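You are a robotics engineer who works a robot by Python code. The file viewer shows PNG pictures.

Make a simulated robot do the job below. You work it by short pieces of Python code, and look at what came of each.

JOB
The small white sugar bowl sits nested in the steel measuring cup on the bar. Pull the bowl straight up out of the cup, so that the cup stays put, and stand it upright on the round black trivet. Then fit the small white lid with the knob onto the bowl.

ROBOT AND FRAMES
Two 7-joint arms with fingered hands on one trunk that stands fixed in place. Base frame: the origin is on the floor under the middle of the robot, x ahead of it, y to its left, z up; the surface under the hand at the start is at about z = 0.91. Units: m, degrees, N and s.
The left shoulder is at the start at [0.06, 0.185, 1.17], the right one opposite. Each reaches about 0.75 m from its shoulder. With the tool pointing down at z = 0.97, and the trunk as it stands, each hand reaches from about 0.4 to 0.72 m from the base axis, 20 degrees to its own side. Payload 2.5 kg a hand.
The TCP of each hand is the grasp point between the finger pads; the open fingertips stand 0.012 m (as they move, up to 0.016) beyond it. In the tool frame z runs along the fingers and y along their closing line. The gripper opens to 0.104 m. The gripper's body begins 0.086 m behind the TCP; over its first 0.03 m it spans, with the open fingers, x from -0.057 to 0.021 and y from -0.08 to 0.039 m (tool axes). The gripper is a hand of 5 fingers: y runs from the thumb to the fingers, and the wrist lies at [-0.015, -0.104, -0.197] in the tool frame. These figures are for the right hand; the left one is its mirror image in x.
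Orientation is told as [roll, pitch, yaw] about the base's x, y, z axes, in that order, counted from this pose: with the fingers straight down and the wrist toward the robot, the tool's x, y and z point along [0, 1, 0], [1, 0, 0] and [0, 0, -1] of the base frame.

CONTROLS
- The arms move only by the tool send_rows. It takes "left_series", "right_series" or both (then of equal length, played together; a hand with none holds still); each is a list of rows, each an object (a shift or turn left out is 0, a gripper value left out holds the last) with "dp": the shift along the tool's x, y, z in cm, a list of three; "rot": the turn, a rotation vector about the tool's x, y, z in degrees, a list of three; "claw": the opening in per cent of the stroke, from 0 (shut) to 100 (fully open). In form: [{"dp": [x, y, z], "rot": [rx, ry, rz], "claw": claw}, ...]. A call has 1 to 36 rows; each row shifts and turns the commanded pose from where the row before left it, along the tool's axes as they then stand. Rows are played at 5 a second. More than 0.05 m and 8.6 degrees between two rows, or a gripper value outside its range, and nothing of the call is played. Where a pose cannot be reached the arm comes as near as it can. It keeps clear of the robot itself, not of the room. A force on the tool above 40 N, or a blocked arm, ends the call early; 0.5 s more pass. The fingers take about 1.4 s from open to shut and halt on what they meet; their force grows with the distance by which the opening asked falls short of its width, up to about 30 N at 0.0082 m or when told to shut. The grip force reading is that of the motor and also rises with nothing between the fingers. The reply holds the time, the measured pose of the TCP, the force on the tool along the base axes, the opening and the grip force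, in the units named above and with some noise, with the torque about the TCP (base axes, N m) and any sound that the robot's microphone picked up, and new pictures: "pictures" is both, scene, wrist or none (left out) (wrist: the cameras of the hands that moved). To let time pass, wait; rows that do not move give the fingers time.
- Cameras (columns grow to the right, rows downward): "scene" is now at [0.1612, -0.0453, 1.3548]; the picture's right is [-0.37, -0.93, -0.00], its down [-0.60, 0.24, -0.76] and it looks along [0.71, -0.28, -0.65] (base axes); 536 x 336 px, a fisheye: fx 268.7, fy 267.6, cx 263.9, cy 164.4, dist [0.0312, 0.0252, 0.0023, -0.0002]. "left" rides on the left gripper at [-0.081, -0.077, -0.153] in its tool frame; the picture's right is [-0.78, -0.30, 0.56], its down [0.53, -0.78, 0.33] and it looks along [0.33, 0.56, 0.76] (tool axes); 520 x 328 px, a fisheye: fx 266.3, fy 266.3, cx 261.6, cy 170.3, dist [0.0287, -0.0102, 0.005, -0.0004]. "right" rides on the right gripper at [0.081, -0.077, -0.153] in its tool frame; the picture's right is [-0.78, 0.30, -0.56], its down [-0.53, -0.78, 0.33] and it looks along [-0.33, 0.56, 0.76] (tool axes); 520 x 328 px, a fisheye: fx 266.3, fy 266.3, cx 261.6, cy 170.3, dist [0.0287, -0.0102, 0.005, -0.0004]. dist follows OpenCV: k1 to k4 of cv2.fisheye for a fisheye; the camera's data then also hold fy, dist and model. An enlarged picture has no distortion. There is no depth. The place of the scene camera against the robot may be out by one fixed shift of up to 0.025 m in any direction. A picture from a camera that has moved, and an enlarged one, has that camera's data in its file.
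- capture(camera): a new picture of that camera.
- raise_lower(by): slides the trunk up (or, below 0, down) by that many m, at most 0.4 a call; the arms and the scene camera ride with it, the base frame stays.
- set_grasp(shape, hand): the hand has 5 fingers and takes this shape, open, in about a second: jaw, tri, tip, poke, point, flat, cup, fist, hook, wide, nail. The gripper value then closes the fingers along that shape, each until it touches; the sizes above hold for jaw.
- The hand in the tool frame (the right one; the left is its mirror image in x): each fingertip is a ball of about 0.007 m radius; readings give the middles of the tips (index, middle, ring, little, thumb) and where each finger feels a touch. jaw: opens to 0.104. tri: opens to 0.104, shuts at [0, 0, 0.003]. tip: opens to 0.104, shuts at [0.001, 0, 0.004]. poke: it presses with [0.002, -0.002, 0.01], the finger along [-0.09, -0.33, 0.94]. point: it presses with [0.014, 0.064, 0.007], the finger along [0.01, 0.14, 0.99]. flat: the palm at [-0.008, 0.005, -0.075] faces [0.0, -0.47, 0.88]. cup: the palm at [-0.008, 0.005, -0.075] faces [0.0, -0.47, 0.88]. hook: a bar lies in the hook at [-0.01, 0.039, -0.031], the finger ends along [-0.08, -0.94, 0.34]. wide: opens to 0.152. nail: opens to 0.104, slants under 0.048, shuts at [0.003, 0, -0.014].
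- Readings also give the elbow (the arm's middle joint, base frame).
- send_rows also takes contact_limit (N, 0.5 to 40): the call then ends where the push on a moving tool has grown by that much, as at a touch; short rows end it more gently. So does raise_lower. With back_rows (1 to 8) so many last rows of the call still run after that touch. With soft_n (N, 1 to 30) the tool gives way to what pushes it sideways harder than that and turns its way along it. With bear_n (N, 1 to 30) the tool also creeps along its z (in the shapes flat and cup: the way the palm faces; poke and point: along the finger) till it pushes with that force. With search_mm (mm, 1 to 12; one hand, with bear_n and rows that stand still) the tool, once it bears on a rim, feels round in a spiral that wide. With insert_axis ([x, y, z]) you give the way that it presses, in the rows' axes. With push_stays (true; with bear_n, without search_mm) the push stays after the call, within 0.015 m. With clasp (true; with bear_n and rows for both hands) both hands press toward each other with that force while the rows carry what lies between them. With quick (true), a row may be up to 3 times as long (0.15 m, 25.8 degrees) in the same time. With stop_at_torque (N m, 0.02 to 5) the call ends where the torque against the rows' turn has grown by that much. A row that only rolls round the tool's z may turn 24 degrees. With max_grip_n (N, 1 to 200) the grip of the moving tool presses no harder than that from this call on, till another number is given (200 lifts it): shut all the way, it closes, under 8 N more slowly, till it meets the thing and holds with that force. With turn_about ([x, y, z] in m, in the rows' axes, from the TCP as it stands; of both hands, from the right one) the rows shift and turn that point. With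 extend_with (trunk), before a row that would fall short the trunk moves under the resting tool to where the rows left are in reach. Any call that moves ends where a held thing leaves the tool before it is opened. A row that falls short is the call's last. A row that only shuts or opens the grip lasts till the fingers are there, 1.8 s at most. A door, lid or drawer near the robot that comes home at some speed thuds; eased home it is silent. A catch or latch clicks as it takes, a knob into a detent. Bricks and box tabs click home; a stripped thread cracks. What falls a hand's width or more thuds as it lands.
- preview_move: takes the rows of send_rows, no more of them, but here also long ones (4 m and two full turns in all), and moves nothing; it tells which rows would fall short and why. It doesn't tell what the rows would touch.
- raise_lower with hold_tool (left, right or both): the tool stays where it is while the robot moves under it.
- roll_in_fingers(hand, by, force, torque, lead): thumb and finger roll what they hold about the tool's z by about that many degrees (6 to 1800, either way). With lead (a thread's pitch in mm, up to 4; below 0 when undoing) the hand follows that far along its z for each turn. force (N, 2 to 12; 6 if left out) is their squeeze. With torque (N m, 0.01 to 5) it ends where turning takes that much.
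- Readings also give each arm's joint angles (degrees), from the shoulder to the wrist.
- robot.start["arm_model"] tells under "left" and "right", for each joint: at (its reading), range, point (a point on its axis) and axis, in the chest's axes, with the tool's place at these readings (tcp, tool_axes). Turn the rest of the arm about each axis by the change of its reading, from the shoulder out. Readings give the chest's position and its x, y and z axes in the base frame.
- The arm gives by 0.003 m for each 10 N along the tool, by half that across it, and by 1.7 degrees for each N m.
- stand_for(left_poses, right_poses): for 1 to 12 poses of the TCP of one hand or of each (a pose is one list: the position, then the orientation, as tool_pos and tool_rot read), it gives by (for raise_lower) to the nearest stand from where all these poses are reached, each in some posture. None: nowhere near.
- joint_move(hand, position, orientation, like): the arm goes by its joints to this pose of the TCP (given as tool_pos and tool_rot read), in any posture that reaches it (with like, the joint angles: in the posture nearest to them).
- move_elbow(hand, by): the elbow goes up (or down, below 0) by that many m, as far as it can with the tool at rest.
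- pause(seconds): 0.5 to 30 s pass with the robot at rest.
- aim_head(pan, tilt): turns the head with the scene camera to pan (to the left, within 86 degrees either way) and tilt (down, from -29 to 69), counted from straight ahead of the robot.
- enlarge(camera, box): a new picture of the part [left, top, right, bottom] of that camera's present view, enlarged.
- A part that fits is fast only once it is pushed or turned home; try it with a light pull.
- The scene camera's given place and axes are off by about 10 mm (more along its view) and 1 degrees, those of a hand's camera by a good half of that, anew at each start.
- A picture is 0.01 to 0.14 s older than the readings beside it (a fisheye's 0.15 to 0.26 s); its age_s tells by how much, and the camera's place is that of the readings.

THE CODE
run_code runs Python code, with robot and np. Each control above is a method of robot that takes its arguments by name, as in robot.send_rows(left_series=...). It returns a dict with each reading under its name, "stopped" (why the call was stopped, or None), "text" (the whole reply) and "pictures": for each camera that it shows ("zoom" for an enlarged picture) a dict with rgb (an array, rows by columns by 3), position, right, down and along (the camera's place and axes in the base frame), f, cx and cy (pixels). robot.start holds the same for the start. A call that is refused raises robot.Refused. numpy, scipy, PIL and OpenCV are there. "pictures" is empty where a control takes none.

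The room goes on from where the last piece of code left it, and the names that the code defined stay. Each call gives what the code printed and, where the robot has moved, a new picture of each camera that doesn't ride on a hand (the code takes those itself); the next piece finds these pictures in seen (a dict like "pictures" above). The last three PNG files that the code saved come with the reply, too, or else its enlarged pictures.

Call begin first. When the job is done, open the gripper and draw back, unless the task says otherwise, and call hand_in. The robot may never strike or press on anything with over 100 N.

Request:
begin()

```text
The code runs in /workdir/runs/start0.
clock: 0.0
left_tool_pos: [0.3756, -0.0719, 1.1822]
left_tool_rot: [0.1, 0.2, 0.0]
left_contact_force: [0.5, 1.0, -0.2]
left_ft_torque: [0.02, 0.0, -0.01]
left_grip_width: 0.1039
left_grip_force: 0.0
left_shape: jaw
left_fingertips: [[-0.0064, 0.0582, 0.0028], [0.0115, 0.0588, 0.0046], [0.0279, 0.0595, 0.0008], [0.0434, 0.0572, -0.0188], [-0.0004, -0.0595, 0.002]]
left_joint angles: [128.1, 7.0, -82.4, 96.4, 91.9, -97.5, 89.6]
left_elbow: [0.2697, 0.1992, 1.3377]
right_tool_pos: [0.3568, -0.3991, 1.1936]
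right_tool_rot: [0.0, 0.1, 0.1]
right_contact_force: [0.1, 0.5, 0.0]
right_ft_torque: [0.01, -0.01, 0.0]
right_grip_width: 0.1037
right_grip_force: 0.0
right_shape: jaw
right_fingertips: [[0.005, 0.0582, 0.0028], [-0.0114, 0.0589, 0.004], [-0.0285, 0.0585, -0.0001], [-0.0434, 0.0568, -0.0186], [0.0003, -0.0592, 0.0022]]
right_joint angles: [28.0, 106.1, 8.6, 99.6, 105.5, -86.6, 11.6]
right_elbow: [0.0387, -0.4445, 1.2492]
trunk travel left (down, up): [-0.725, 0.125]
chest position: [0.0024, -0.0031, 1.1704]
chest axes: [[1.0, 0.0, -0.0026], [0.0, 1.0, 0.0023], [0.0026, -0.0023, 1.0]]
head pan, tilt: [-21.4, 40.1]
at 0 s; pictures: scene
```

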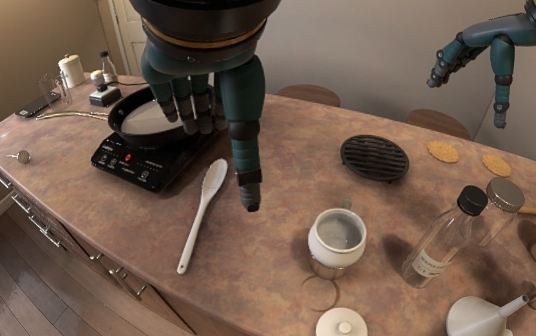

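```python
import json
print(robot.start.keys())
print(robot.start["arm_model"])
p=robot.start["pictures"]["scene"]
print({k:v for k,v in p.items() if k!='rgb'})
from PIL import Image
def save(p,name,scale=1):
    im=Image.fromarray(p['rgb'])
    if scale!=1: im=im.resize((int(im.width*scale),int(im.height*scale)),Image.LANCZOS)
    im.save(name)
r=robot.enlarge(camera='scene',box=[270,180,410,336])
print(r['text'])
save(r['pictures']['zoom'],'z.png')
r=robot.capture(camera='left'); save(r['pictures']['left'],'l.png',2)
r=robot.capture(camera='right'); save(r['pictures']['right'],'r.png',2)
```

```text
dict_keys(['stopped', 'text', 'clock', 'left_tool_pos', 'left_tool_rot', 'left_contact_force', 'left_ft_torque', 'left_grip_width', 'left_grip_force', 'left_shape', 'left_fingertips', 'left_joint angles', 'left_elbow', 'right_tool_pos', 'right_tool_rot', 'right_contact_force', 'right_ft_torque', 'right_grip_width', 'right_grip_force', 'right_shape', 'right_fingertips', 'right_joint angles', 'right_elbow', 'trunk travel left (down, up)', 'chest position', 'chest axes', 'head pan, tilt', 'pictures', 'arm_model'])
{'left': {'at': [128.09, 7.0, -82.38, 96.38, 91.86, -97.53, 89.61], 'range': [[-66.0, 170.0], [-23.0, 147.0], [-147.0, 147.0], [2.0, 144.0], [-164.0, 164.0], [-115.0, 115.0], [-172.0, 172.0]], 'point': [[0.0569, 0.1275, -0.0002], [0.0569, 0.1877, -0.0003], [0.12, 0.1977, 0.0494], [0.2676, 0.2013, 0.1691], [0.2771, 0.1207, 0.1909], [0.2643, -0.0512, 0.2102], [0.2976, -0.0513, 0.1665]], 'axis': [[0.0, -1.0, 0.0023], [-0.619, 0.0018, 0.7854], [-0.7795, -0.1232, -0.6141], [0.6262, -0.1334, -0.7681], [0.074, 0.991, -0.1118], [-0.796, -0.0089, -0.6052], [-0.6053, 0.0028, 0.796]], 'slides': [False, False, False, False, False, False, False], 'tcp': [0.3696, -0.0668, 0.0135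], 'tool_axes': [[0.0, 1.0, -0.0035], [1.0, 0.0, 0.0043], [0.0043, -0.0035, -1.0]]}, 'right': {'at': [28.02, 106.11, 8.63, 99.63, 105.5, -86.63, 11.6], 'range': [[-66.0, 170.0], [-23.0, 147.0], [-147.0, 147.0], [2.0, 144.0], [-164.0, 164.0], [-115.0, 115.0], [-172.0, 172.0]], 'point': [[0.0569, -0.1221, 0.0004], [0.0569, -0.1823, 0.0005], [0.0463, -0.2601, 0.0205], [0.0376, -0.4407, 0.079], [0.1041, -0.4429, 0.1303], [0.2453, -0.4077, 0.2246], [0.2786, -0.4079, 0.1809]], 'axis': [[0.0, -1.0, 0.0023], [-0.8815, -0.0011, -0.4722], [-0.131, -0.9602, 0.2468], [-0.5807, 0.2761, 0.7658], [0.8141, 0.203, 0.5441], [0.1603, -0.9791, 0.1255], [0.6051, -0.0029, -0.7961]], 'slides': [False, False, False, False, False, False, False], 'tcp': [0.3505, -0.3935, 0.0278], 'tool_axes': [[-0.0002, 1.0, -0.0039], [1.0, 0.0003, 0.0042], [0.0042, -0.0039, -1.0]]}}
{'position': array([ 0.1612, -0.0453,  1.3548]), 'right': array([-0.3656, -0.9308, -0.0012]), 'down': array([-0.602 ,  0.2375, -0.7623]), 'along': array([ 0.7098, -0.278 , -0.6472]), 'f': 268.7, 'cx': 263.9, 'cy': 164.4, 'fy': 267.6, 'dist': array([ 0.0312,  0.0252,  0.0023, -0.0002]), 'model': 'fisheye', 'age_s': 0.203}
2.66 times; it has an f, cx and cy of its own
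at 0 s; pictures: z.png, l.png, r.png
```

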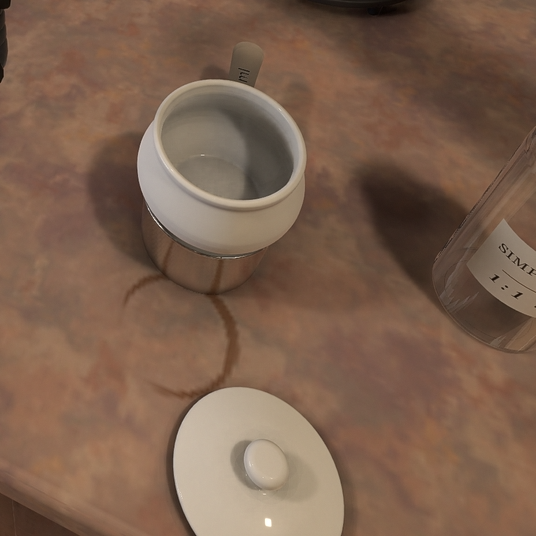

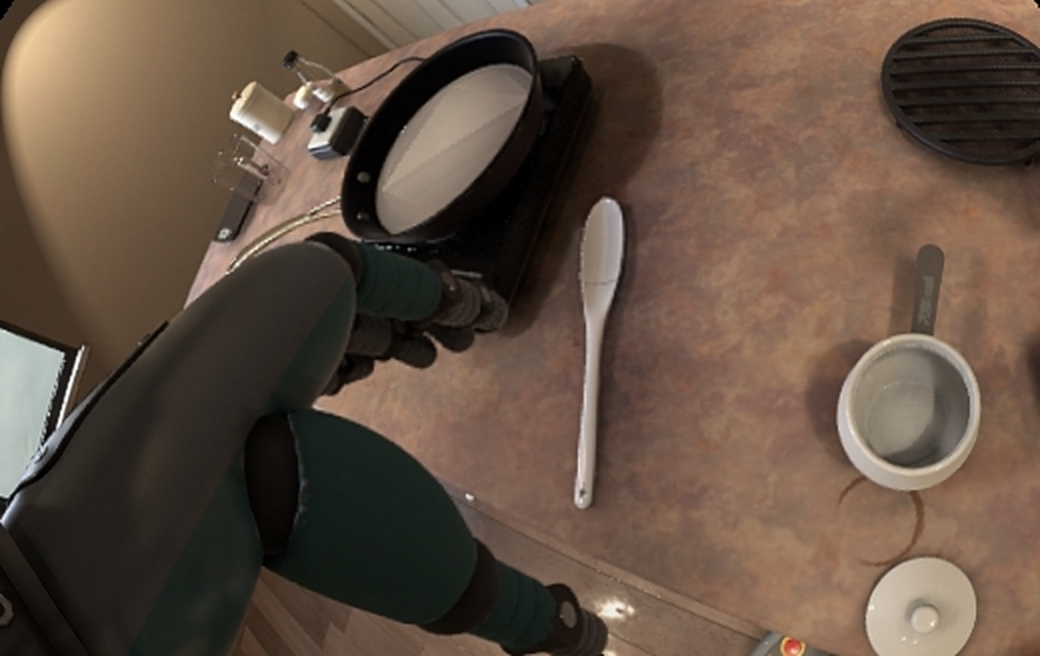

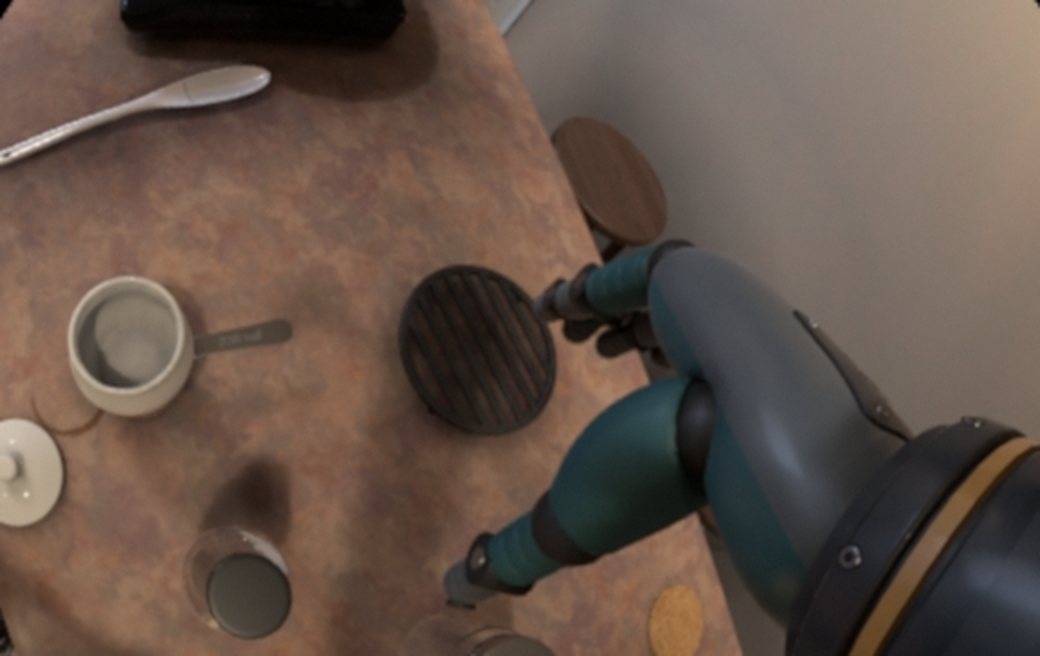

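```python
import cv2
from scipy.spatial.transform import Rotation as Rot
from scipy.optimize import least_squares
np.set_printoptions(precision=4,suppress=True)
def ray(p,u,v):
    fy=p.get('fy',p['f'])
    x=(u-p['cx'])/p['f']; y=(v-p['cy'])/fy
    if p.get('model')=='fisheye':
        td=np.hypot(x,y); k=p['dist']; t=td
        for _ in range(20):
            t=td/(1+k[0]*t**2+k[1]*t**4+k[2]*t**6+k[3]*t**8)
        s=np.sin(t)/td if td>1e-9 else 1
        d=np.array([x*s,y*s,np.cos(t)])
    else:
        d=np.array([x,y,1.]); d/=np.linalg.norm(d)
    w=d[0]*np.array(p['right'])+d[1]*np.array(p['down'])+d[2]*np.array(p['along'])
    return w/np.linalg.norm(w)
def proj(p,P):
    P=np.atleast_2d(P)-np.array(p['position'])
    x=P@np.array(p['right']); y=P@np.array(p['down']); z=P@np.array(p['along'])
    fy=p.get('fy',p['f'])
    if p.get('model')=='fisheye':
        r=np.hypot(x,y); t=np.arctan2(r,z); k=p['dist']
        td=t*(1+k[0]*t**2+k[1]*t**4+k[2]*t**6+k[3]*t**8)
        s=td/np.maximum(r,1e-12)
        return np.stack([p['cx']+p['f']*x*s,p['cy']+fy*y*s],1)
    return np.stack([p['cx']+p['f']*x/z,p['cy']+fy*y/z],1)
def onz(p,u,v,z):
    d=ray(p,u,v); o=np.array(p['position']); return o+d*(z-o[2])/d[2]
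def tri(obs):
    A=np.zeros((3,3)); b=np.zeros(3)
    for p,u,v in obs:
        d=ray(p,u,v); M=np.eye(3)-np.outer(d,d); A+=M; b+=M@np.array(p['position'])
    X=np.linalg.solve(A,b)
    res=[np.linalg.norm(np.cross(X-np.array(p['position']),ray(p,u,v))) for p,u,v in obs]
    return X,np.array(res)
S0=robot.start['pictures']['scene']
L0=robot.capture(camera='left')['pictures']['left']
R0=robot.capture(camera='right')['pictures']['right']
for nm,obs in dict(knob=[(S0,345,327),(L0,924/2,618/2),(R0,5/2,466/2)],
   rim=[(S0,339.5,230),(L0,915/2,401/2),(R0,127/2,336/2)],
   handle=[(S0,348,198),(L0,930/2,246/2),(R0,291/2,330/2)],
   triv=[(S0,375,157),(L0,975/2,88/2),(R0,478/2,348/2)]).items():
    print(nm,tri(obs),tri(obs[1:]))
ZL=robot.enlarge(camera='left',box=[390,110,520,328])['pictures']['zoom']; save(ZL,'zl.png',2)
ZR=robot.enlarge(camera='right',box=[0,120,160,270])['pictures']['zoom']; save(ZR,'zr.png',2)
ZS=robot.enlarge(camera='scene',box=[295,190,385,290])['pictures']['zoom']; save(ZS,'zs.png',2)
print({k:v for k,v in ZL.items() if k!='rgb'},ZL['rgb'].shape)
```

```text
knob (array([ 0.2294, -0.1804,  0.9625]), array([0.0183, 0.0078, 0.0175])) (array([ 0.2371, -0.1753,  0.9592]), array([0.0099, 0.0099]))
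rim (array([ 0.343 , -0.2256,  1.0334]), array([0.0126, 0.007 , 0.0106])) (array([ 0.3496, -0.2213,  1.0259]), array([0.006, 0.006]))
handle (array([ 0.4227, -0.3054,  0.9927]), array([0.0137, 0.0069, 0.0089])) (array([ 0.4317, -0.303 ,  0.9852]), array([0.0034, 0.0034]))
triv (array([ 0.499 , -0.4359,  0.9942]), array([0.0128, 0.009 , 0.0054])) (array([ 0.5138, -0.4405,  0.9786]), array([0.0012, 0.0012]))
{'position': array([ 0.2997, -0.1531,  1.3343]), 'right': array([-0.2946, -0.7758, -0.5579]), 'down': array([-0.7773,  0.5342, -0.3323]), 'along': array([ 0.5558,  0.3358, -0.7604]), 'f': 378.6, 'cx': -161.8, 'cy': 126.7, 'age_s': 0.194} (520, 520, 3)
at 0 s; pictures: zl.png, zr.png, zs.png
```

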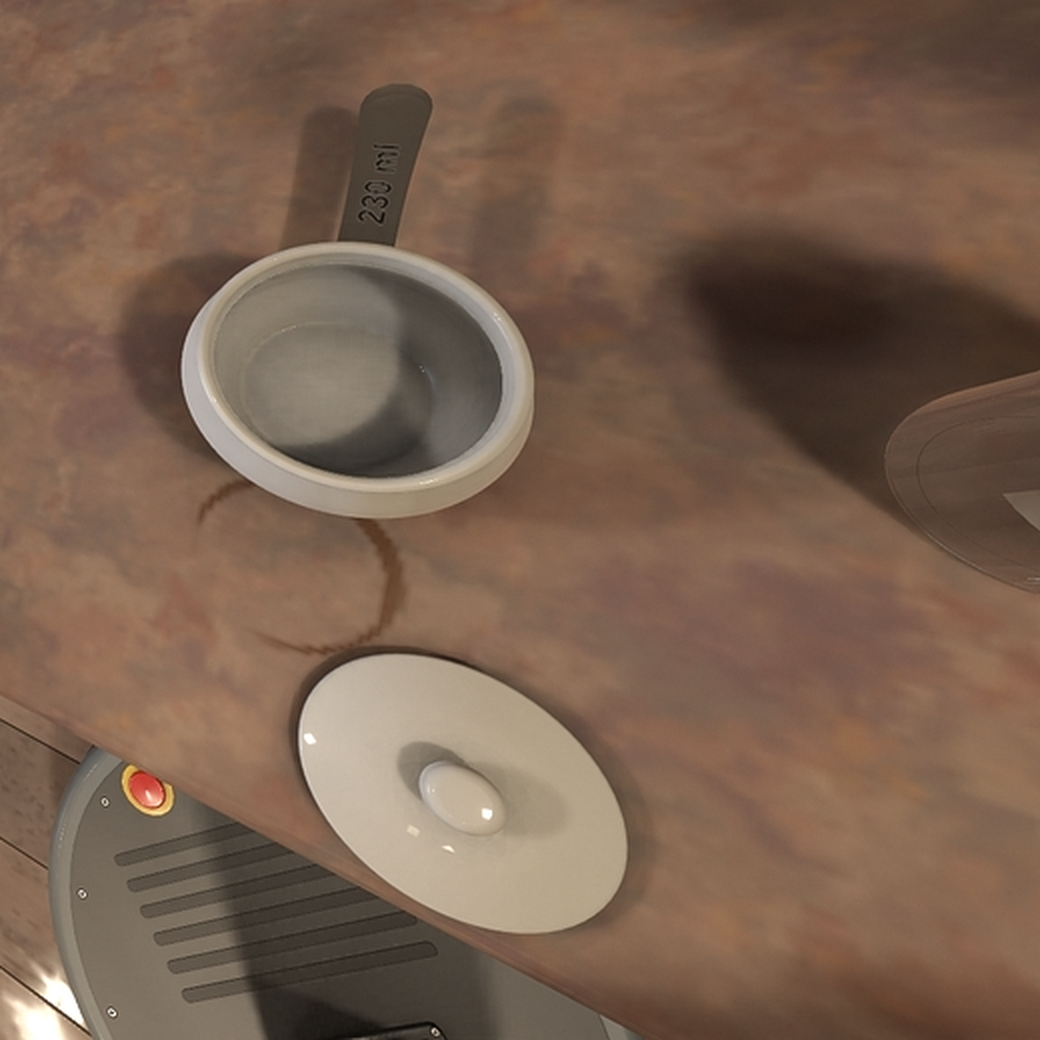

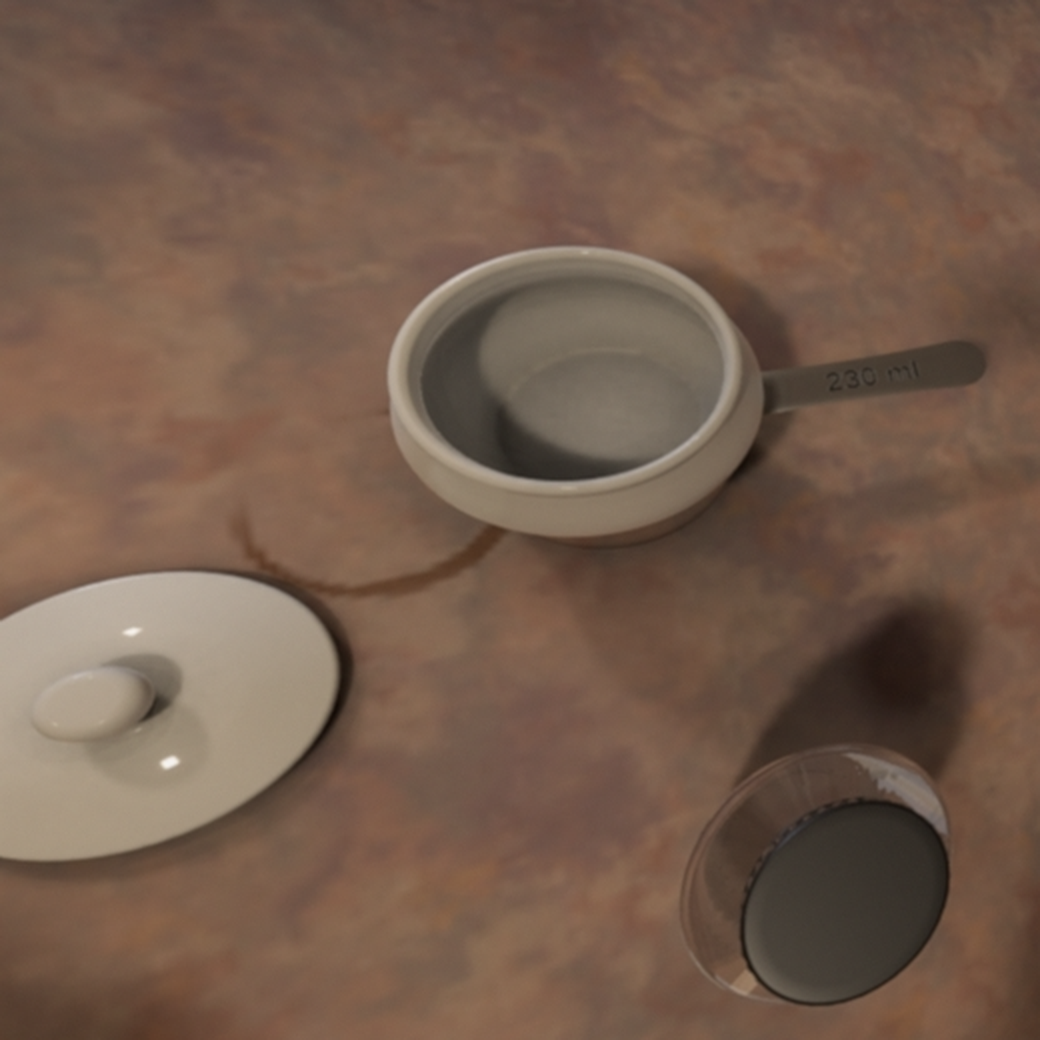

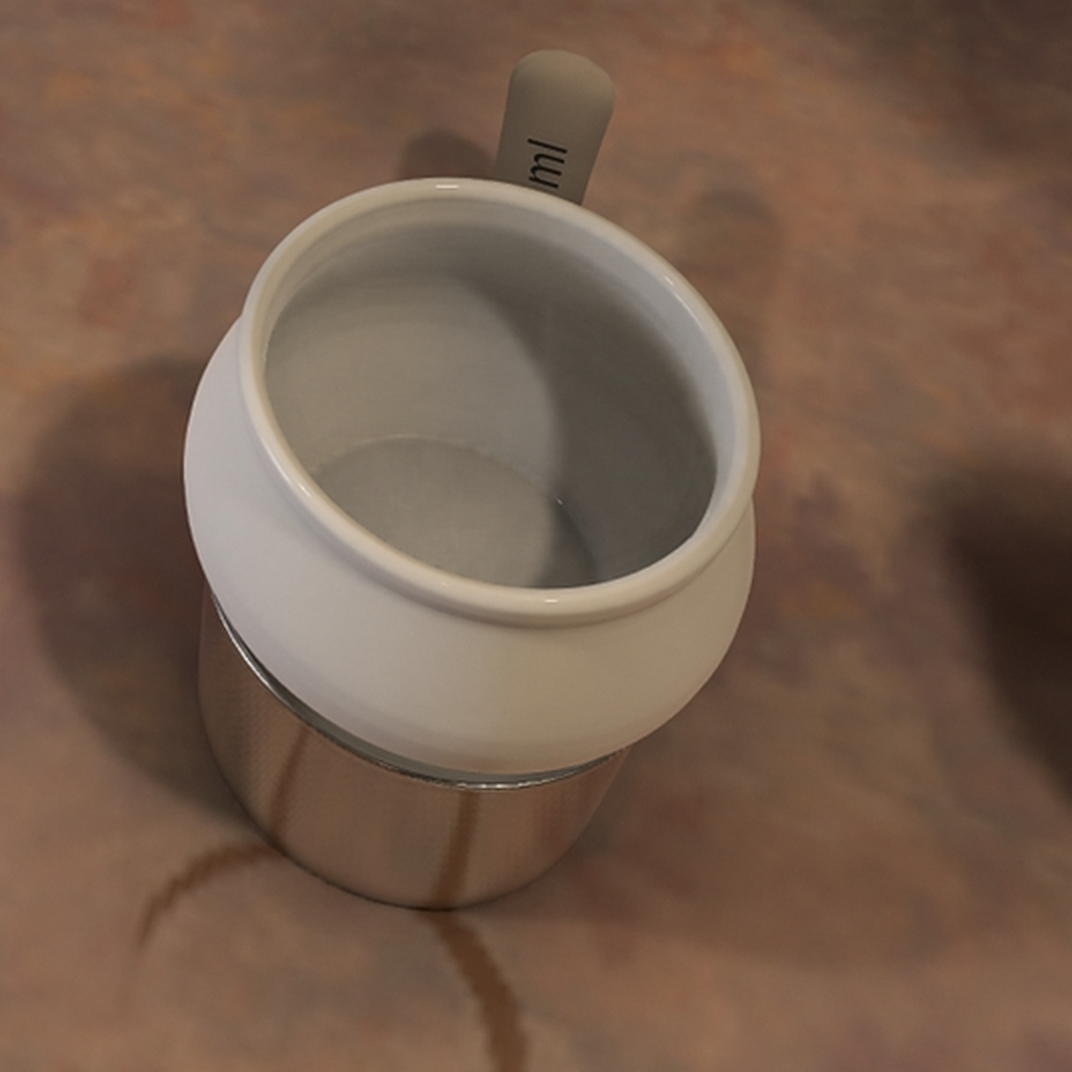

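```python
r=robot.aim_head(pan=-45,tilt=50); S1=r['pictures']['scene']; save(S1,'s1.png',2)
r=robot.aim_head(pan=-35,tilt=65); S2=r['pictures']['scene']; save(S2,'s2.png',2)
print(r['text'])
```

```text
clock: 2.4
left_tool_pos: [0.3754, -0.0716, 1.1819]
left_tool_rot: [0.1, 0.2, 0.0]
left_contact_force: [0.3, 0.2, 0.3]
left_ft_torque: [0.02, 0.04, 0.01]
left_grip_width: 0.1039
left_grip_force: 0.0
left_shape: jaw
left_fingertips: [[-0.0064, 0.0582, 0.0028], [0.0115, 0.0588, 0.0046], [0.0279, 0.0595, 0.0008], [0.0434, 0.0572, -0.0188], [-0.0004, -0.0595, 0.002]]
left_joint angles: [128.1, 7.0, -82.4, 96.4, 91.9, -97.6, 89.6]
left_elbow: [0.2697, 0.1992, 1.3377]
right_tool_pos: [0.3564, -0.3993, 1.1936]
right_tool_rot: [0.1, 0.1, 0.1]
right_contact_force: [-0.4, 0.3, 1.1]
right_ft_torque: [0.04, 0.0, -0.01]
right_grip_width: 0.1037
right_grip_force: 0.1
right_shape: jaw
right_fingertips: [[0.005, 0.0582, 0.0028], [-0.0114, 0.0589, 0.004], [-0.0285, 0.0585, -0.0001], [-0.0434, 0.0568, -0.0186], [0.0003, -0.0592, 0.0022]]
right_joint angles: [28.1, 106.1, 8.6, 99.6, 105.5, -86.7, 11.6]
right_elbow: [0.0387, -0.4445, 1.2492]
trunk travel left (down, up): [-0.725, 0.125]
chest position: [0.0023, -0.0031, 1.1704]
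chest axes: [[1.0, 0.0, -0.0026], [0.0, 1.0, 0.0023], [0.0026, -0.0023, 1.0]]
head pan, tilt: [-35.1, 64.9]
at 2 s; pictures: scene, s1.png, s2.png
```

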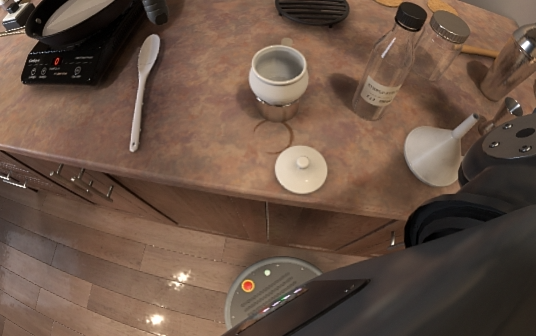

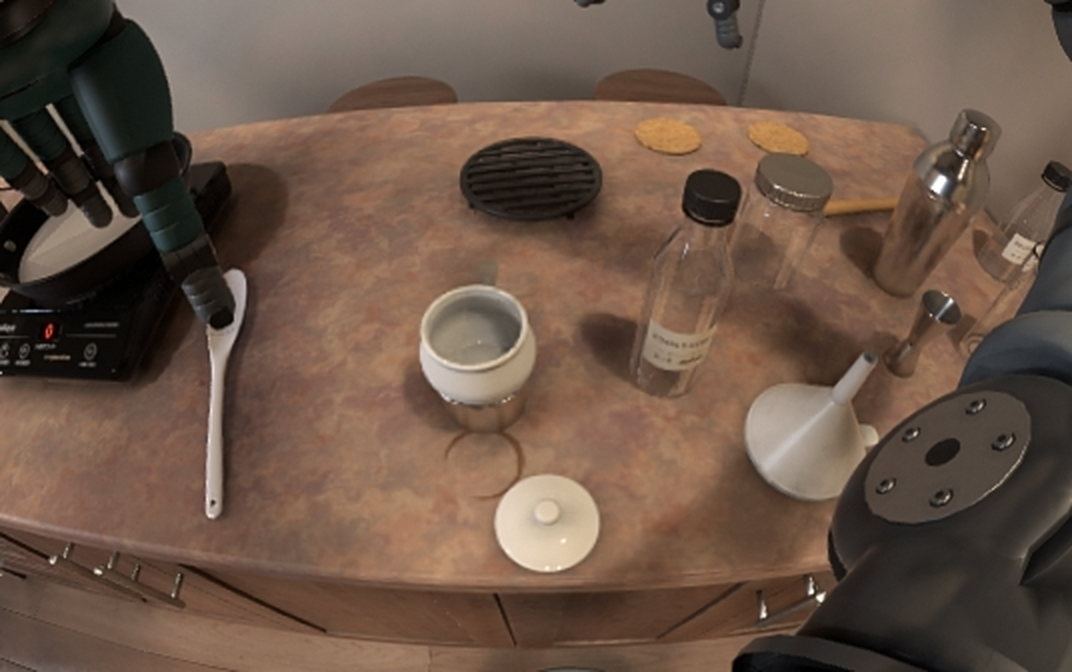

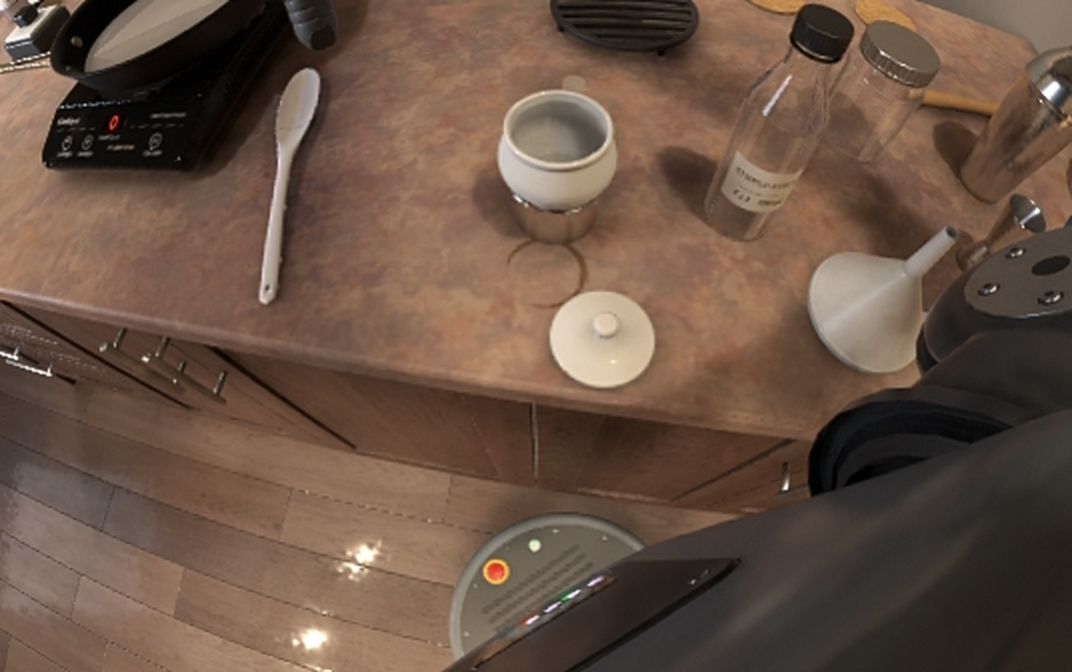

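```python
R00=np.array([[0,1,0],[1,0,0],[0,0,-1.]]).T
def Rm(rpy): return Rot.from_euler('xyz',rpy,degrees=True).as_matrix()@R00
def rpy(R): return Rot.from_matrix(R@R00.T).as_euler('xyz',degrees=True)
ST={}
def upd(r):
    for k,v in r.items():
        if k not in('pictures','text'): ST[k]=v
    return r
upd(r)
def pose(h): return np.array(ST[h+'_tool_pos'],float),Rm(ST[h+'_tool_rot'])
def mkrows(p0,Ra,p1,Rb,step=0.03,astep=7,n=None,claw=None):
    p1=np.array(p1,float)
    rv=Rot.from_matrix(Ra.T@Rb).as_rotvec()
    if n is None: n=int(max(1,np.ceil(np.linalg.norm(p1-p0)/step),np.ceil(np.degrees(np.linalg.norm(rv))/astep)))
    rows=[];R=Ra.copy()
    for i in range(n):
        row={'dp':[float(x) for x in R.T@(p1-p0)/n*100],'rot':[float(x) for x in np.degrees(rv)/n]}
        if claw is not None: row['claw']=claw
        rows.append(row); R=R@Rot.from_rotvec(rv/n).as_matrix()
    return rows
def show(r,h):
    print(h,'pos',r[h+'_tool_pos'],'rot',r[h+'_tool_rot'],'F',r[h+'_contact_force'],'T',r[h+'_ft_torque'],'w',r[h+'_grip_width'],'gf',r[h+'_grip_force'],'stopped',r['stopped'])
def extra(r):
    for l in r['text'].split('\n'):
        if not any(l.startswith(k) for k in ('clock','left_tool','right_tool','left_contact','right_contact','left_ft','right_ft','left_grip','right_grip','left_shape','right_shape','left_fingertips','right_fingertips','left_joint','right_joint','left_elbow','right_elbow','trunk travel','chest','head pan')): print('   ',l)
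def goto(h,p,rot=None,step=0.03,astep=7,claw=None,preview=False,**kw):
    p0,Ra=pose(h); Rb=Ra if rot is None else (Rm(rot) if np.ndim(rot)==1 else rot)
    rows=mkrows(p0,Ra,p,Rb,step,astep,claw=claw)
    if preview:
        r=robot.preview_move(**{h+'_series':rows}); print(r['text']); return r
    for i in range(0,len(rows),36):
        r=upd(robot.send_rows(**{h+'_series':rows[i:i+36]},**kw))
        if r['stopped']: break
    show(r,h); extra(r); return r
def ortho(p,z=0.91,xr=(0.1,0.8),yr=(-0.7,0.2),res=0.001):
    xs=np.arange(xr[1],xr[0],-res); ys=np.arange(yr[1],yr[0],-res)
    X,Y=np.meshgrid(xs,ys,indexing='ij')
    P=np.stack([X.ravel(),Y.ravel(),np.full(X.size,z)],1)
    uv=proj(p,P).astype(np.float32)
    back=((P-p['position'])@p['along'])<0.02
    uv[back]=-10
    return cv2.remap(p['rgb'],uv[:,0].reshape(X.shape),uv[:,1].reshape(X.shape),cv2.INTER_CUBIC)
Image.fromarray(np.vstack([np.hstack([ortho(S0),ortho(S1)]),np.hstack([ortho(L0),ortho(R0)])])).save('o.png')
for nm,h,P in [('bowl','right',[0.35,-0.22,0.99,0,0,0]),('bowlL','left',[0.35,-0.22,0.99,0,0,-45]),('triv','right',[0.56,-0.49,1.0,0,0,-20]),('lid','right',[0.23,-0.19,0.935,0,0,0]),('lidL','left',[0.23,-0.19,0.935,0,0,-60]),('trivL','left',[0.56,-0.49,1.0,0,0,-45])]:
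    print(nm,robot.stand_for(**{h+'_poses':[P]})['text'])
```

```text
bowl by: -0.1
bowlL by: 0.0
triv by: 0.0
lid by: -0.3
lidL by: 0.0
trivL by: None
at 2 s; pictures: scene, o.png
```

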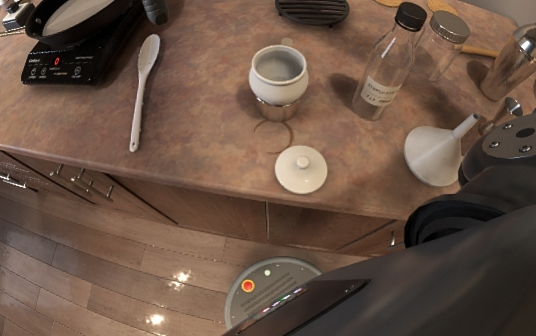

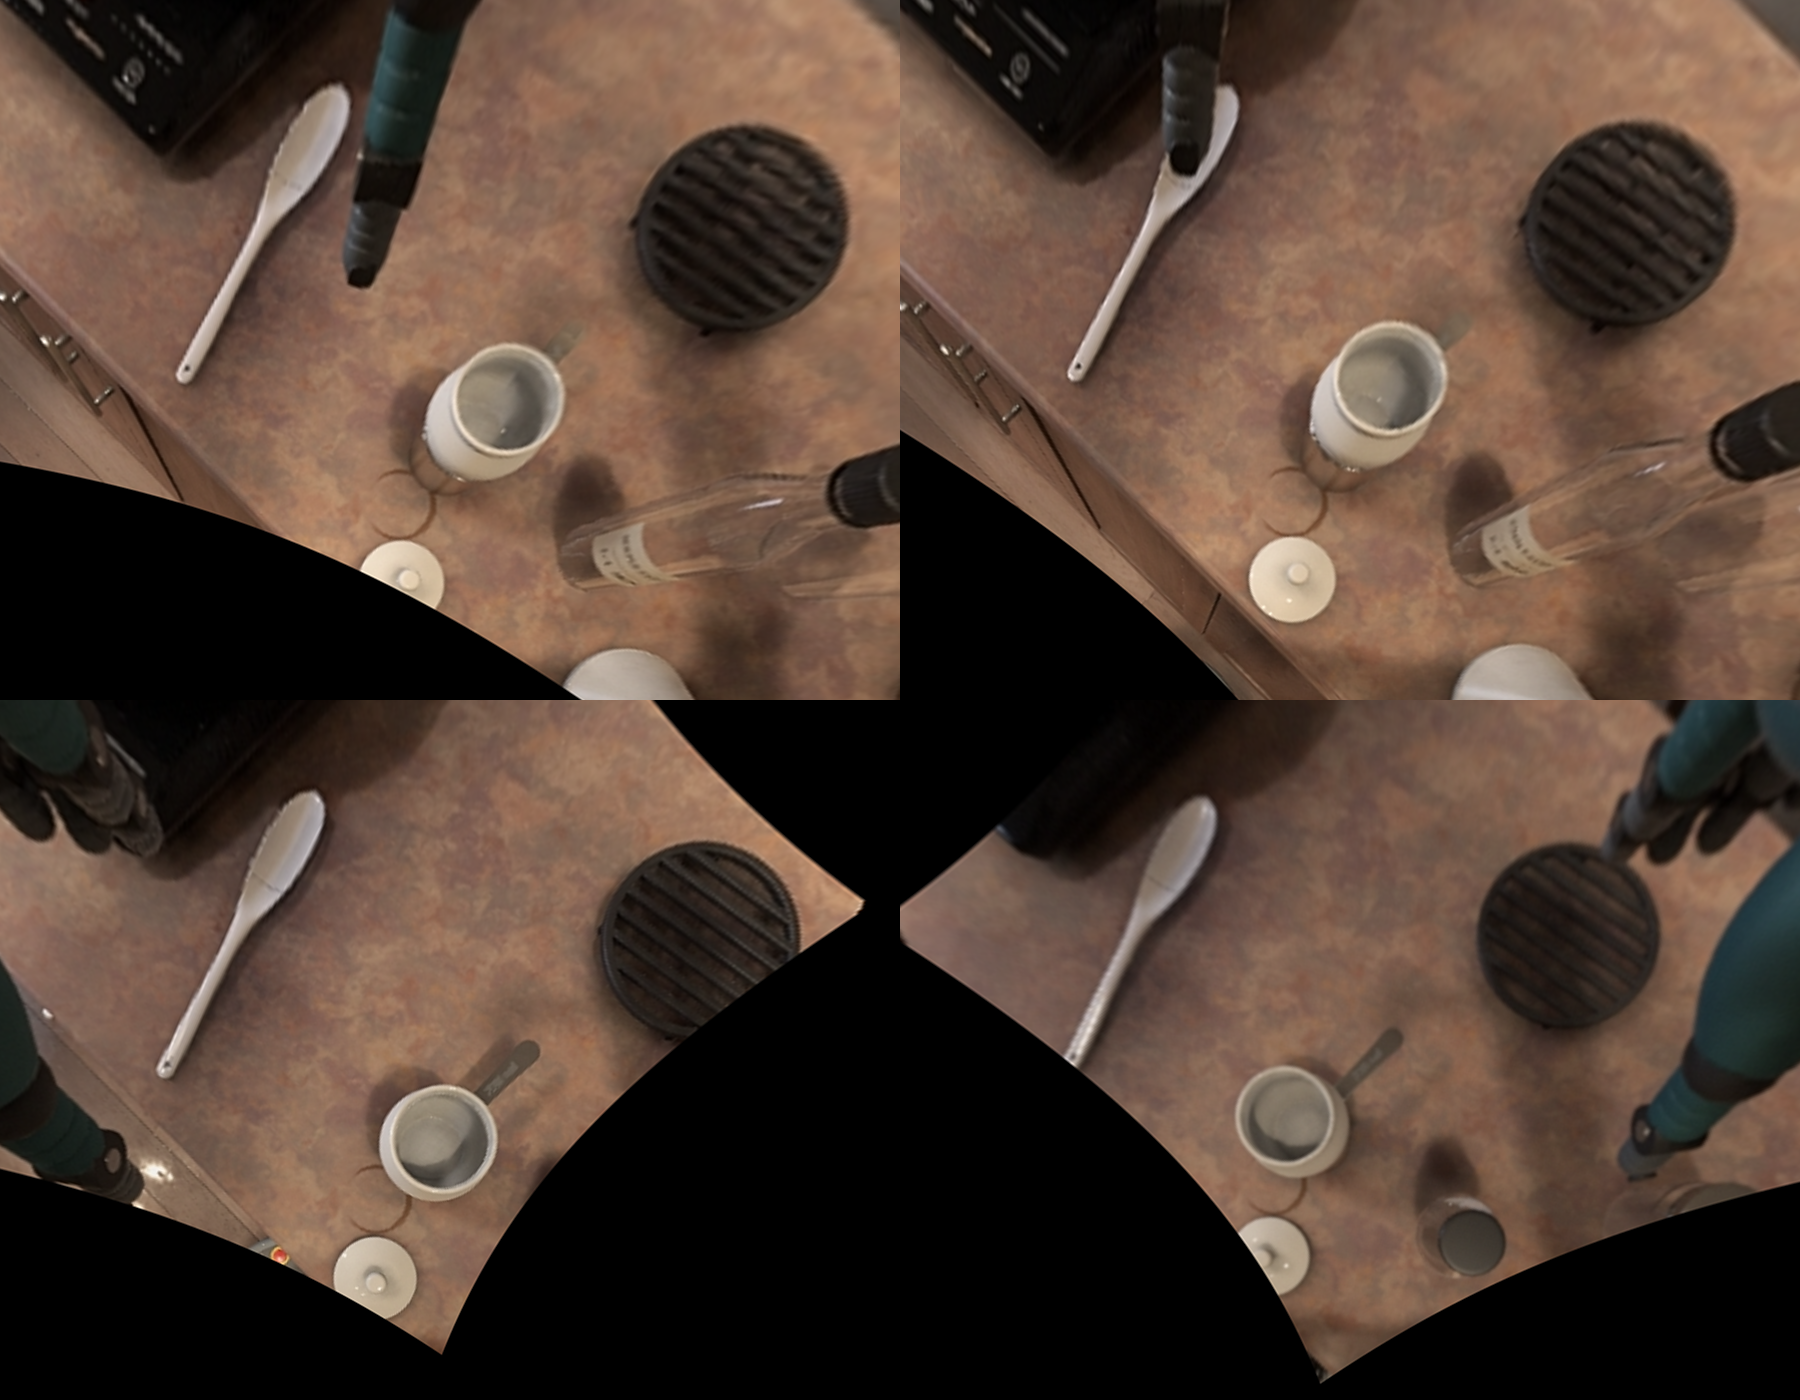

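```python
VIEWS=[]
def cap(cam,store=True):
    r=upd(robot.pause(seconds=0.5))
    r2=robot.capture(camera=cam); p=r2['pictures'][cam]; p['cam']=cam
    if cam!='scene': p['tool']=pose(cam)
    if store: VIEWS.append(p)
    return p
for p,c in((S0,'scene'),(S1,'scene'),(S2,'scene')): p['cam']=c; VIEWS.append(p)
cap('left');cap('right')
for P,ro in [([0.38,-0.05,1.15],[0,0,-30]),([0.35,-0.07,1.13],[0,0,-60]),([0.27,-0.09,1.13],[0,0,-80]),([0.36,-0.08,1.12],[0,0,-100])]:
    goto('left',P,ro,preview=True)
```

```text
every row is in reach
left fingertips at the last pose, as now bent (base frame): [[0.426, -0.084, 1.147], [0.436, -0.069, 1.146], [0.445, -0.055, 1.15], [0.45, -0.041, 1.169], [0.328, -0.02, 1.147]]
every row is in reach
left fingertips at the last pose, as now bent (base frame): [[0.373, -0.123, 1.127], [0.388, -0.115, 1.126], [0.403, -0.107, 1.13], [0.415, -0.097, 1.149], [0.32, -0.018, 1.127]]
every row is in reach
left fingertips at the last pose, as now bent (base frame): [[0.273, -0.147, 1.127], [0.29, -0.146, 1.126], [0.307, -0.144, 1.13], [0.321, -0.138, 1.149], [0.259, -0.031, 1.128]]
every row is in reach
left fingertips at the last pose, as now bent (base frame): [[0.343, -0.136, 1.117], [0.36, -0.139, 1.116], [0.376, -0.143, 1.12], [0.392, -0.143, 1.139], [0.37, -0.021, 1.118]]
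at 3 s; pictures: scene
```

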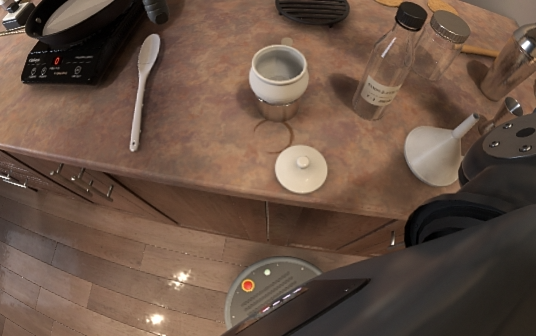

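```python
ims=[]
for P,ro in [([0.38,-0.05,1.15],[0,0,-30]),([0.35,-0.07,1.13],[0,0,-60]),([0.28,-0.08,1.12],[0,0,-80]),([0.36,-0.08,1.12],[0,0,-100])]:
    r=goto('left',P,ro)
    if r['stopped']: break
    ims.append(cap('left')['rgb']); print(ST['left_joint angles'],ST['left_elbow'],ST['chest position'])
Image.fromarray(np.vstack([np.hstack(ims[:2]),np.hstack(ims[2:4])])).resize((1560,984),Image.LANCZOS).save('m.png')
```

```text
left pos [0.3792, -0.0503, 1.1488] rot [0.2, -0.4, -29.8] F [0.7, -0.3, 0.5] T [-0.02, -0.03, -0.01] w 0.1039 gf 0.0 stopped None
    left joints allow a turn about the tool's z of: [130.0, -100.0]
[116.6, 21.8, -78.3, 109.8, 87.6, -83.2, 62.5] [0.2872, 0.268, 1.2879] [0.0025, -0.0027, 1.1704]
left pos [0.3487, -0.07, 1.1303] rot [-0.1, 0.2, -60.0] F [-0.4, 0.1, -0.3] T [-0.02, -0.01, 0.02] w 0.1039 gf 0.1 stopped None
    left joints allow a turn about the tool's z of: [110.0, -120.0]
[108.0, 23.7, -73.7, 110.8, 94.7, -73.7, 33.3] [0.3032, 0.277, 1.255] [0.0029, -0.0015, 1.1702]
left pos [0.2815, -0.0783, 1.1209] rot [0.0, -0.5, -80.5] F [-0.3, 0.3, -0.2] T [0.02, 0.01, 0.0] w 0.1039 gf 0.0 stopped None
    left joints allow a turn about the tool's z of: [130.0, -130.0]
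[103.6, 22.7, -68.7, 118.7, 101.0, -71.2, 21.9] [0.309, 0.2724, 1.2331] [0.0028, -0.0016, 1.1702]
left pos [0.3608, -0.0804, 1.1194] rot [-0.2, -0.1, -100.1] F [0.2, -0.2, -0.1] T [-0.01, -0.03, 0.0] w 0.1036 gf 0.0 stopped None
    left joints allow a turn about the tool's z of: [70.0, -160.0]
[96.6, 16.7, -67.2, 91.8, 110.9, -79.4, -20.4] [0.3192, 0.2453, 1.2143] [0.0027, -0.0028, 1.1719]
at 11 s; pictures: scene, m.png
```

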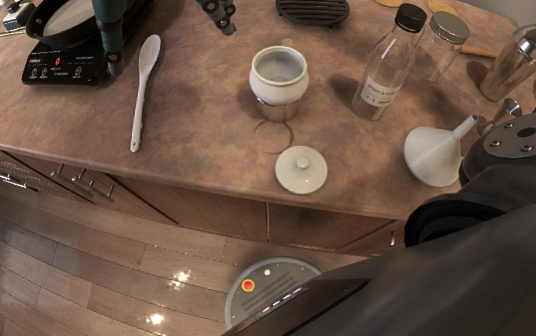

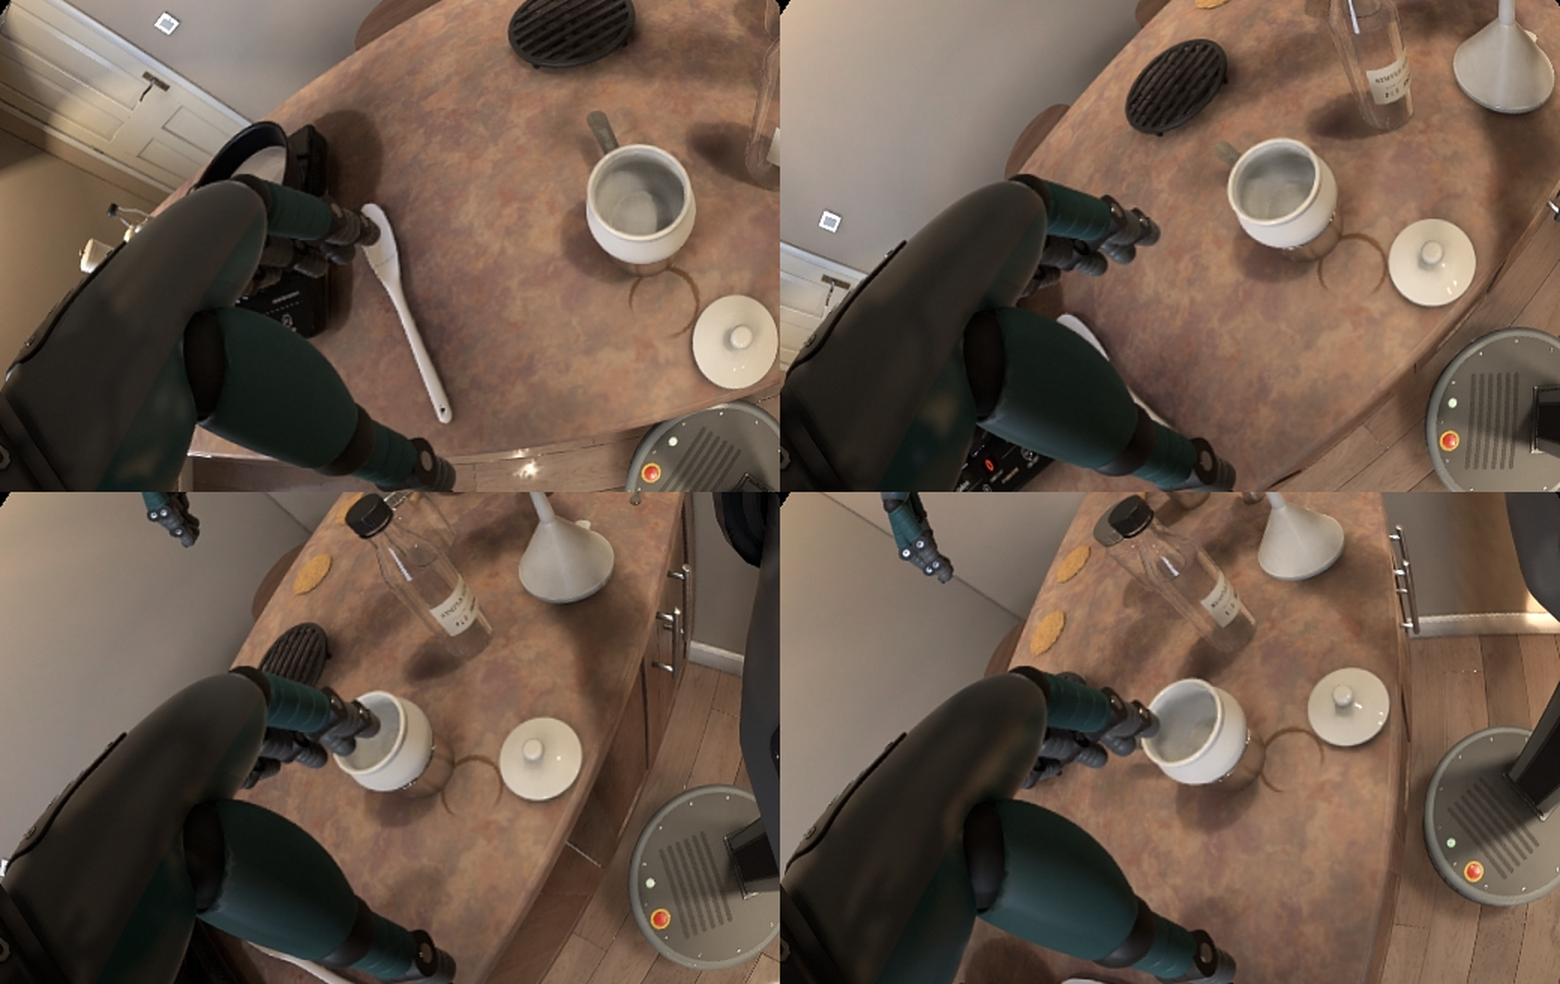

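```python
goto('left',[0.38,0.03,1.10],[0,0,-60]); imsl=cap('left')['rgb']
ims=[]
for P,ro in [([0.42,-0.36,1.19],[0,0,30]),([0.46,-0.30,1.19],[0,0,55]),([0.52,-0.40,1.18],[0,0,-10]),([0.45,-0.38,1.19],[0,0,-35])]:
    r=goto('right',P,ro,preview=True)
```

```text
left pos [0.3793, 0.0284, 1.1011] rot [0.1, 0.2, -60.1] F [-0.5, 0.1, -0.5] T [-0.03, 0.0, -0.02] w 0.1036 gf 0.1 stopped None
    left joints allow a turn about the tool's z of: [160.0, -190.0]
every row is in reach
right fingertips at the last pose, as now bent (base frame): [[0.466, -0.325, 1.188], [0.476, -0.339, 1.187], [0.484, -0.354, 1.191], [0.49, -0.368, 1.21], [0.368, -0.388, 1.189]]
every row is in reach
right fingertips at the last pose, as now bent (base frame): [[0.488, -0.248, 1.188], [0.502, -0.257, 1.187], [0.516, -0.267, 1.192], [0.527, -0.277, 1.211], [0.425, -0.347, 1.189]]
every row is in reach
right fingertips at the last pose, as now bent (base frame): [[0.577, -0.403, 1.179], [0.575, -0.42, 1.178], [0.572, -0.437, 1.182], [0.568, -0.451, 1.201], [0.461, -0.389, 1.179]]
every row is in reach
right fingertips at the last pose, as now bent (base frame): [[0.5, -0.407, 1.188], [0.491, -0.422, 1.187], [0.481, -0.436, 1.191], [0.471, -0.447, 1.21], [0.401, -0.345, 1.189]]
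at 13 s; pictures: scene
```

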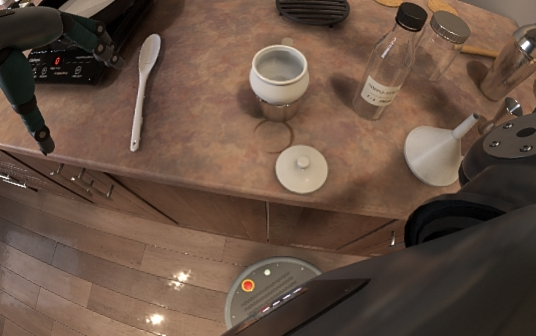

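```python
ims=[]
for P,ro in [([0.45,-0.38,1.19],[0,0,-25]),([0.53,-0.40,1.18],[0,0,5]),([0.42,-0.33,1.19],[0,0,30]),([0.48,-0.29,1.18],[0,0,60])]:
    r=goto('right',P,ro)
    if r['stopped']: break
    ims.append(cap('right')['rgb']); print(ST['right_joint angles'],ST['right_elbow'],ST['chest position'])
Image.fromarray(np.vstack([np.hstack(ims[:2]),np.hstack(ims[2:4])])).resize((1560,984),Image.LANCZOS).save('m.png')
Image.fromarray(imsl).resize((1040,656),Image.LANCZOS).save('l.png')
```

```text
right pos [0.4494, -0.3775, 1.19] rot [-0.1, -0.2, -25.1] F [0.0, -0.4, 0.0] T [0.01, 0.03, -0.02] w 0.1037 gf 0.0 stopped None
    right joints allow a turn about the tool's z of: [80.0, -100.0]
[-5.7, 129.2, 18.7, 92.5, 105.5, -68.5, 42.0] [0.0956, -0.3891, 1.3431] [0.0039, -0.0007, 1.1716]
right pos [0.5306, -0.4019, 1.1794] rot [0.2, -0.2, 5.0] F [0.0, 0.0, 0.2] T [-0.01, 0.0, 0.01] w 0.1037 gf 0.1 stopped None
    right joints allow a turn about the tool's z of: [80.0, -20.0]
[-35.7, 130.2, 38.5, 56.1, 126.0, -66.9, -11.1] [0.1792, -0.38, 1.3114] [0.0045, -0.0009, 1.1716]
right pos [0.4194, -0.3302, 1.1909] rot [-0.1, 0.2, 29.9] F [0.0, 0.2, -1.1] T [0.02, -0.01, 0.02] w 0.1037 gf 0.1 stopped None
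    right joints allow a turn about the tool's z of: [130.0, -60.0]
[-14.1, 113.3, 39.4, 87.4, 123.6, -77.8, -15.7] [0.102, -0.4262, 1.2814] [0.0038, -0.0009, 1.1716]
right pos [0.4811, -0.2878, 1.1828] rot [0.1, 0.1, 60.3] F [0.0, -0.1, 0.0] T [0.02, -0.02, 0.0] w 0.1037 gf 0.1 stopped None
    right joints allow a turn about the tool's z of: [140.0, -30.0]
[-41.3, 130.6, 51.1, 59.6, 145.3, -84.3, -54.2] [0.193, -0.3807, 1.3031] [0.0046, -0.0007, 1.1709]
at 22 s; pictures: scene, m.png, l.png
```

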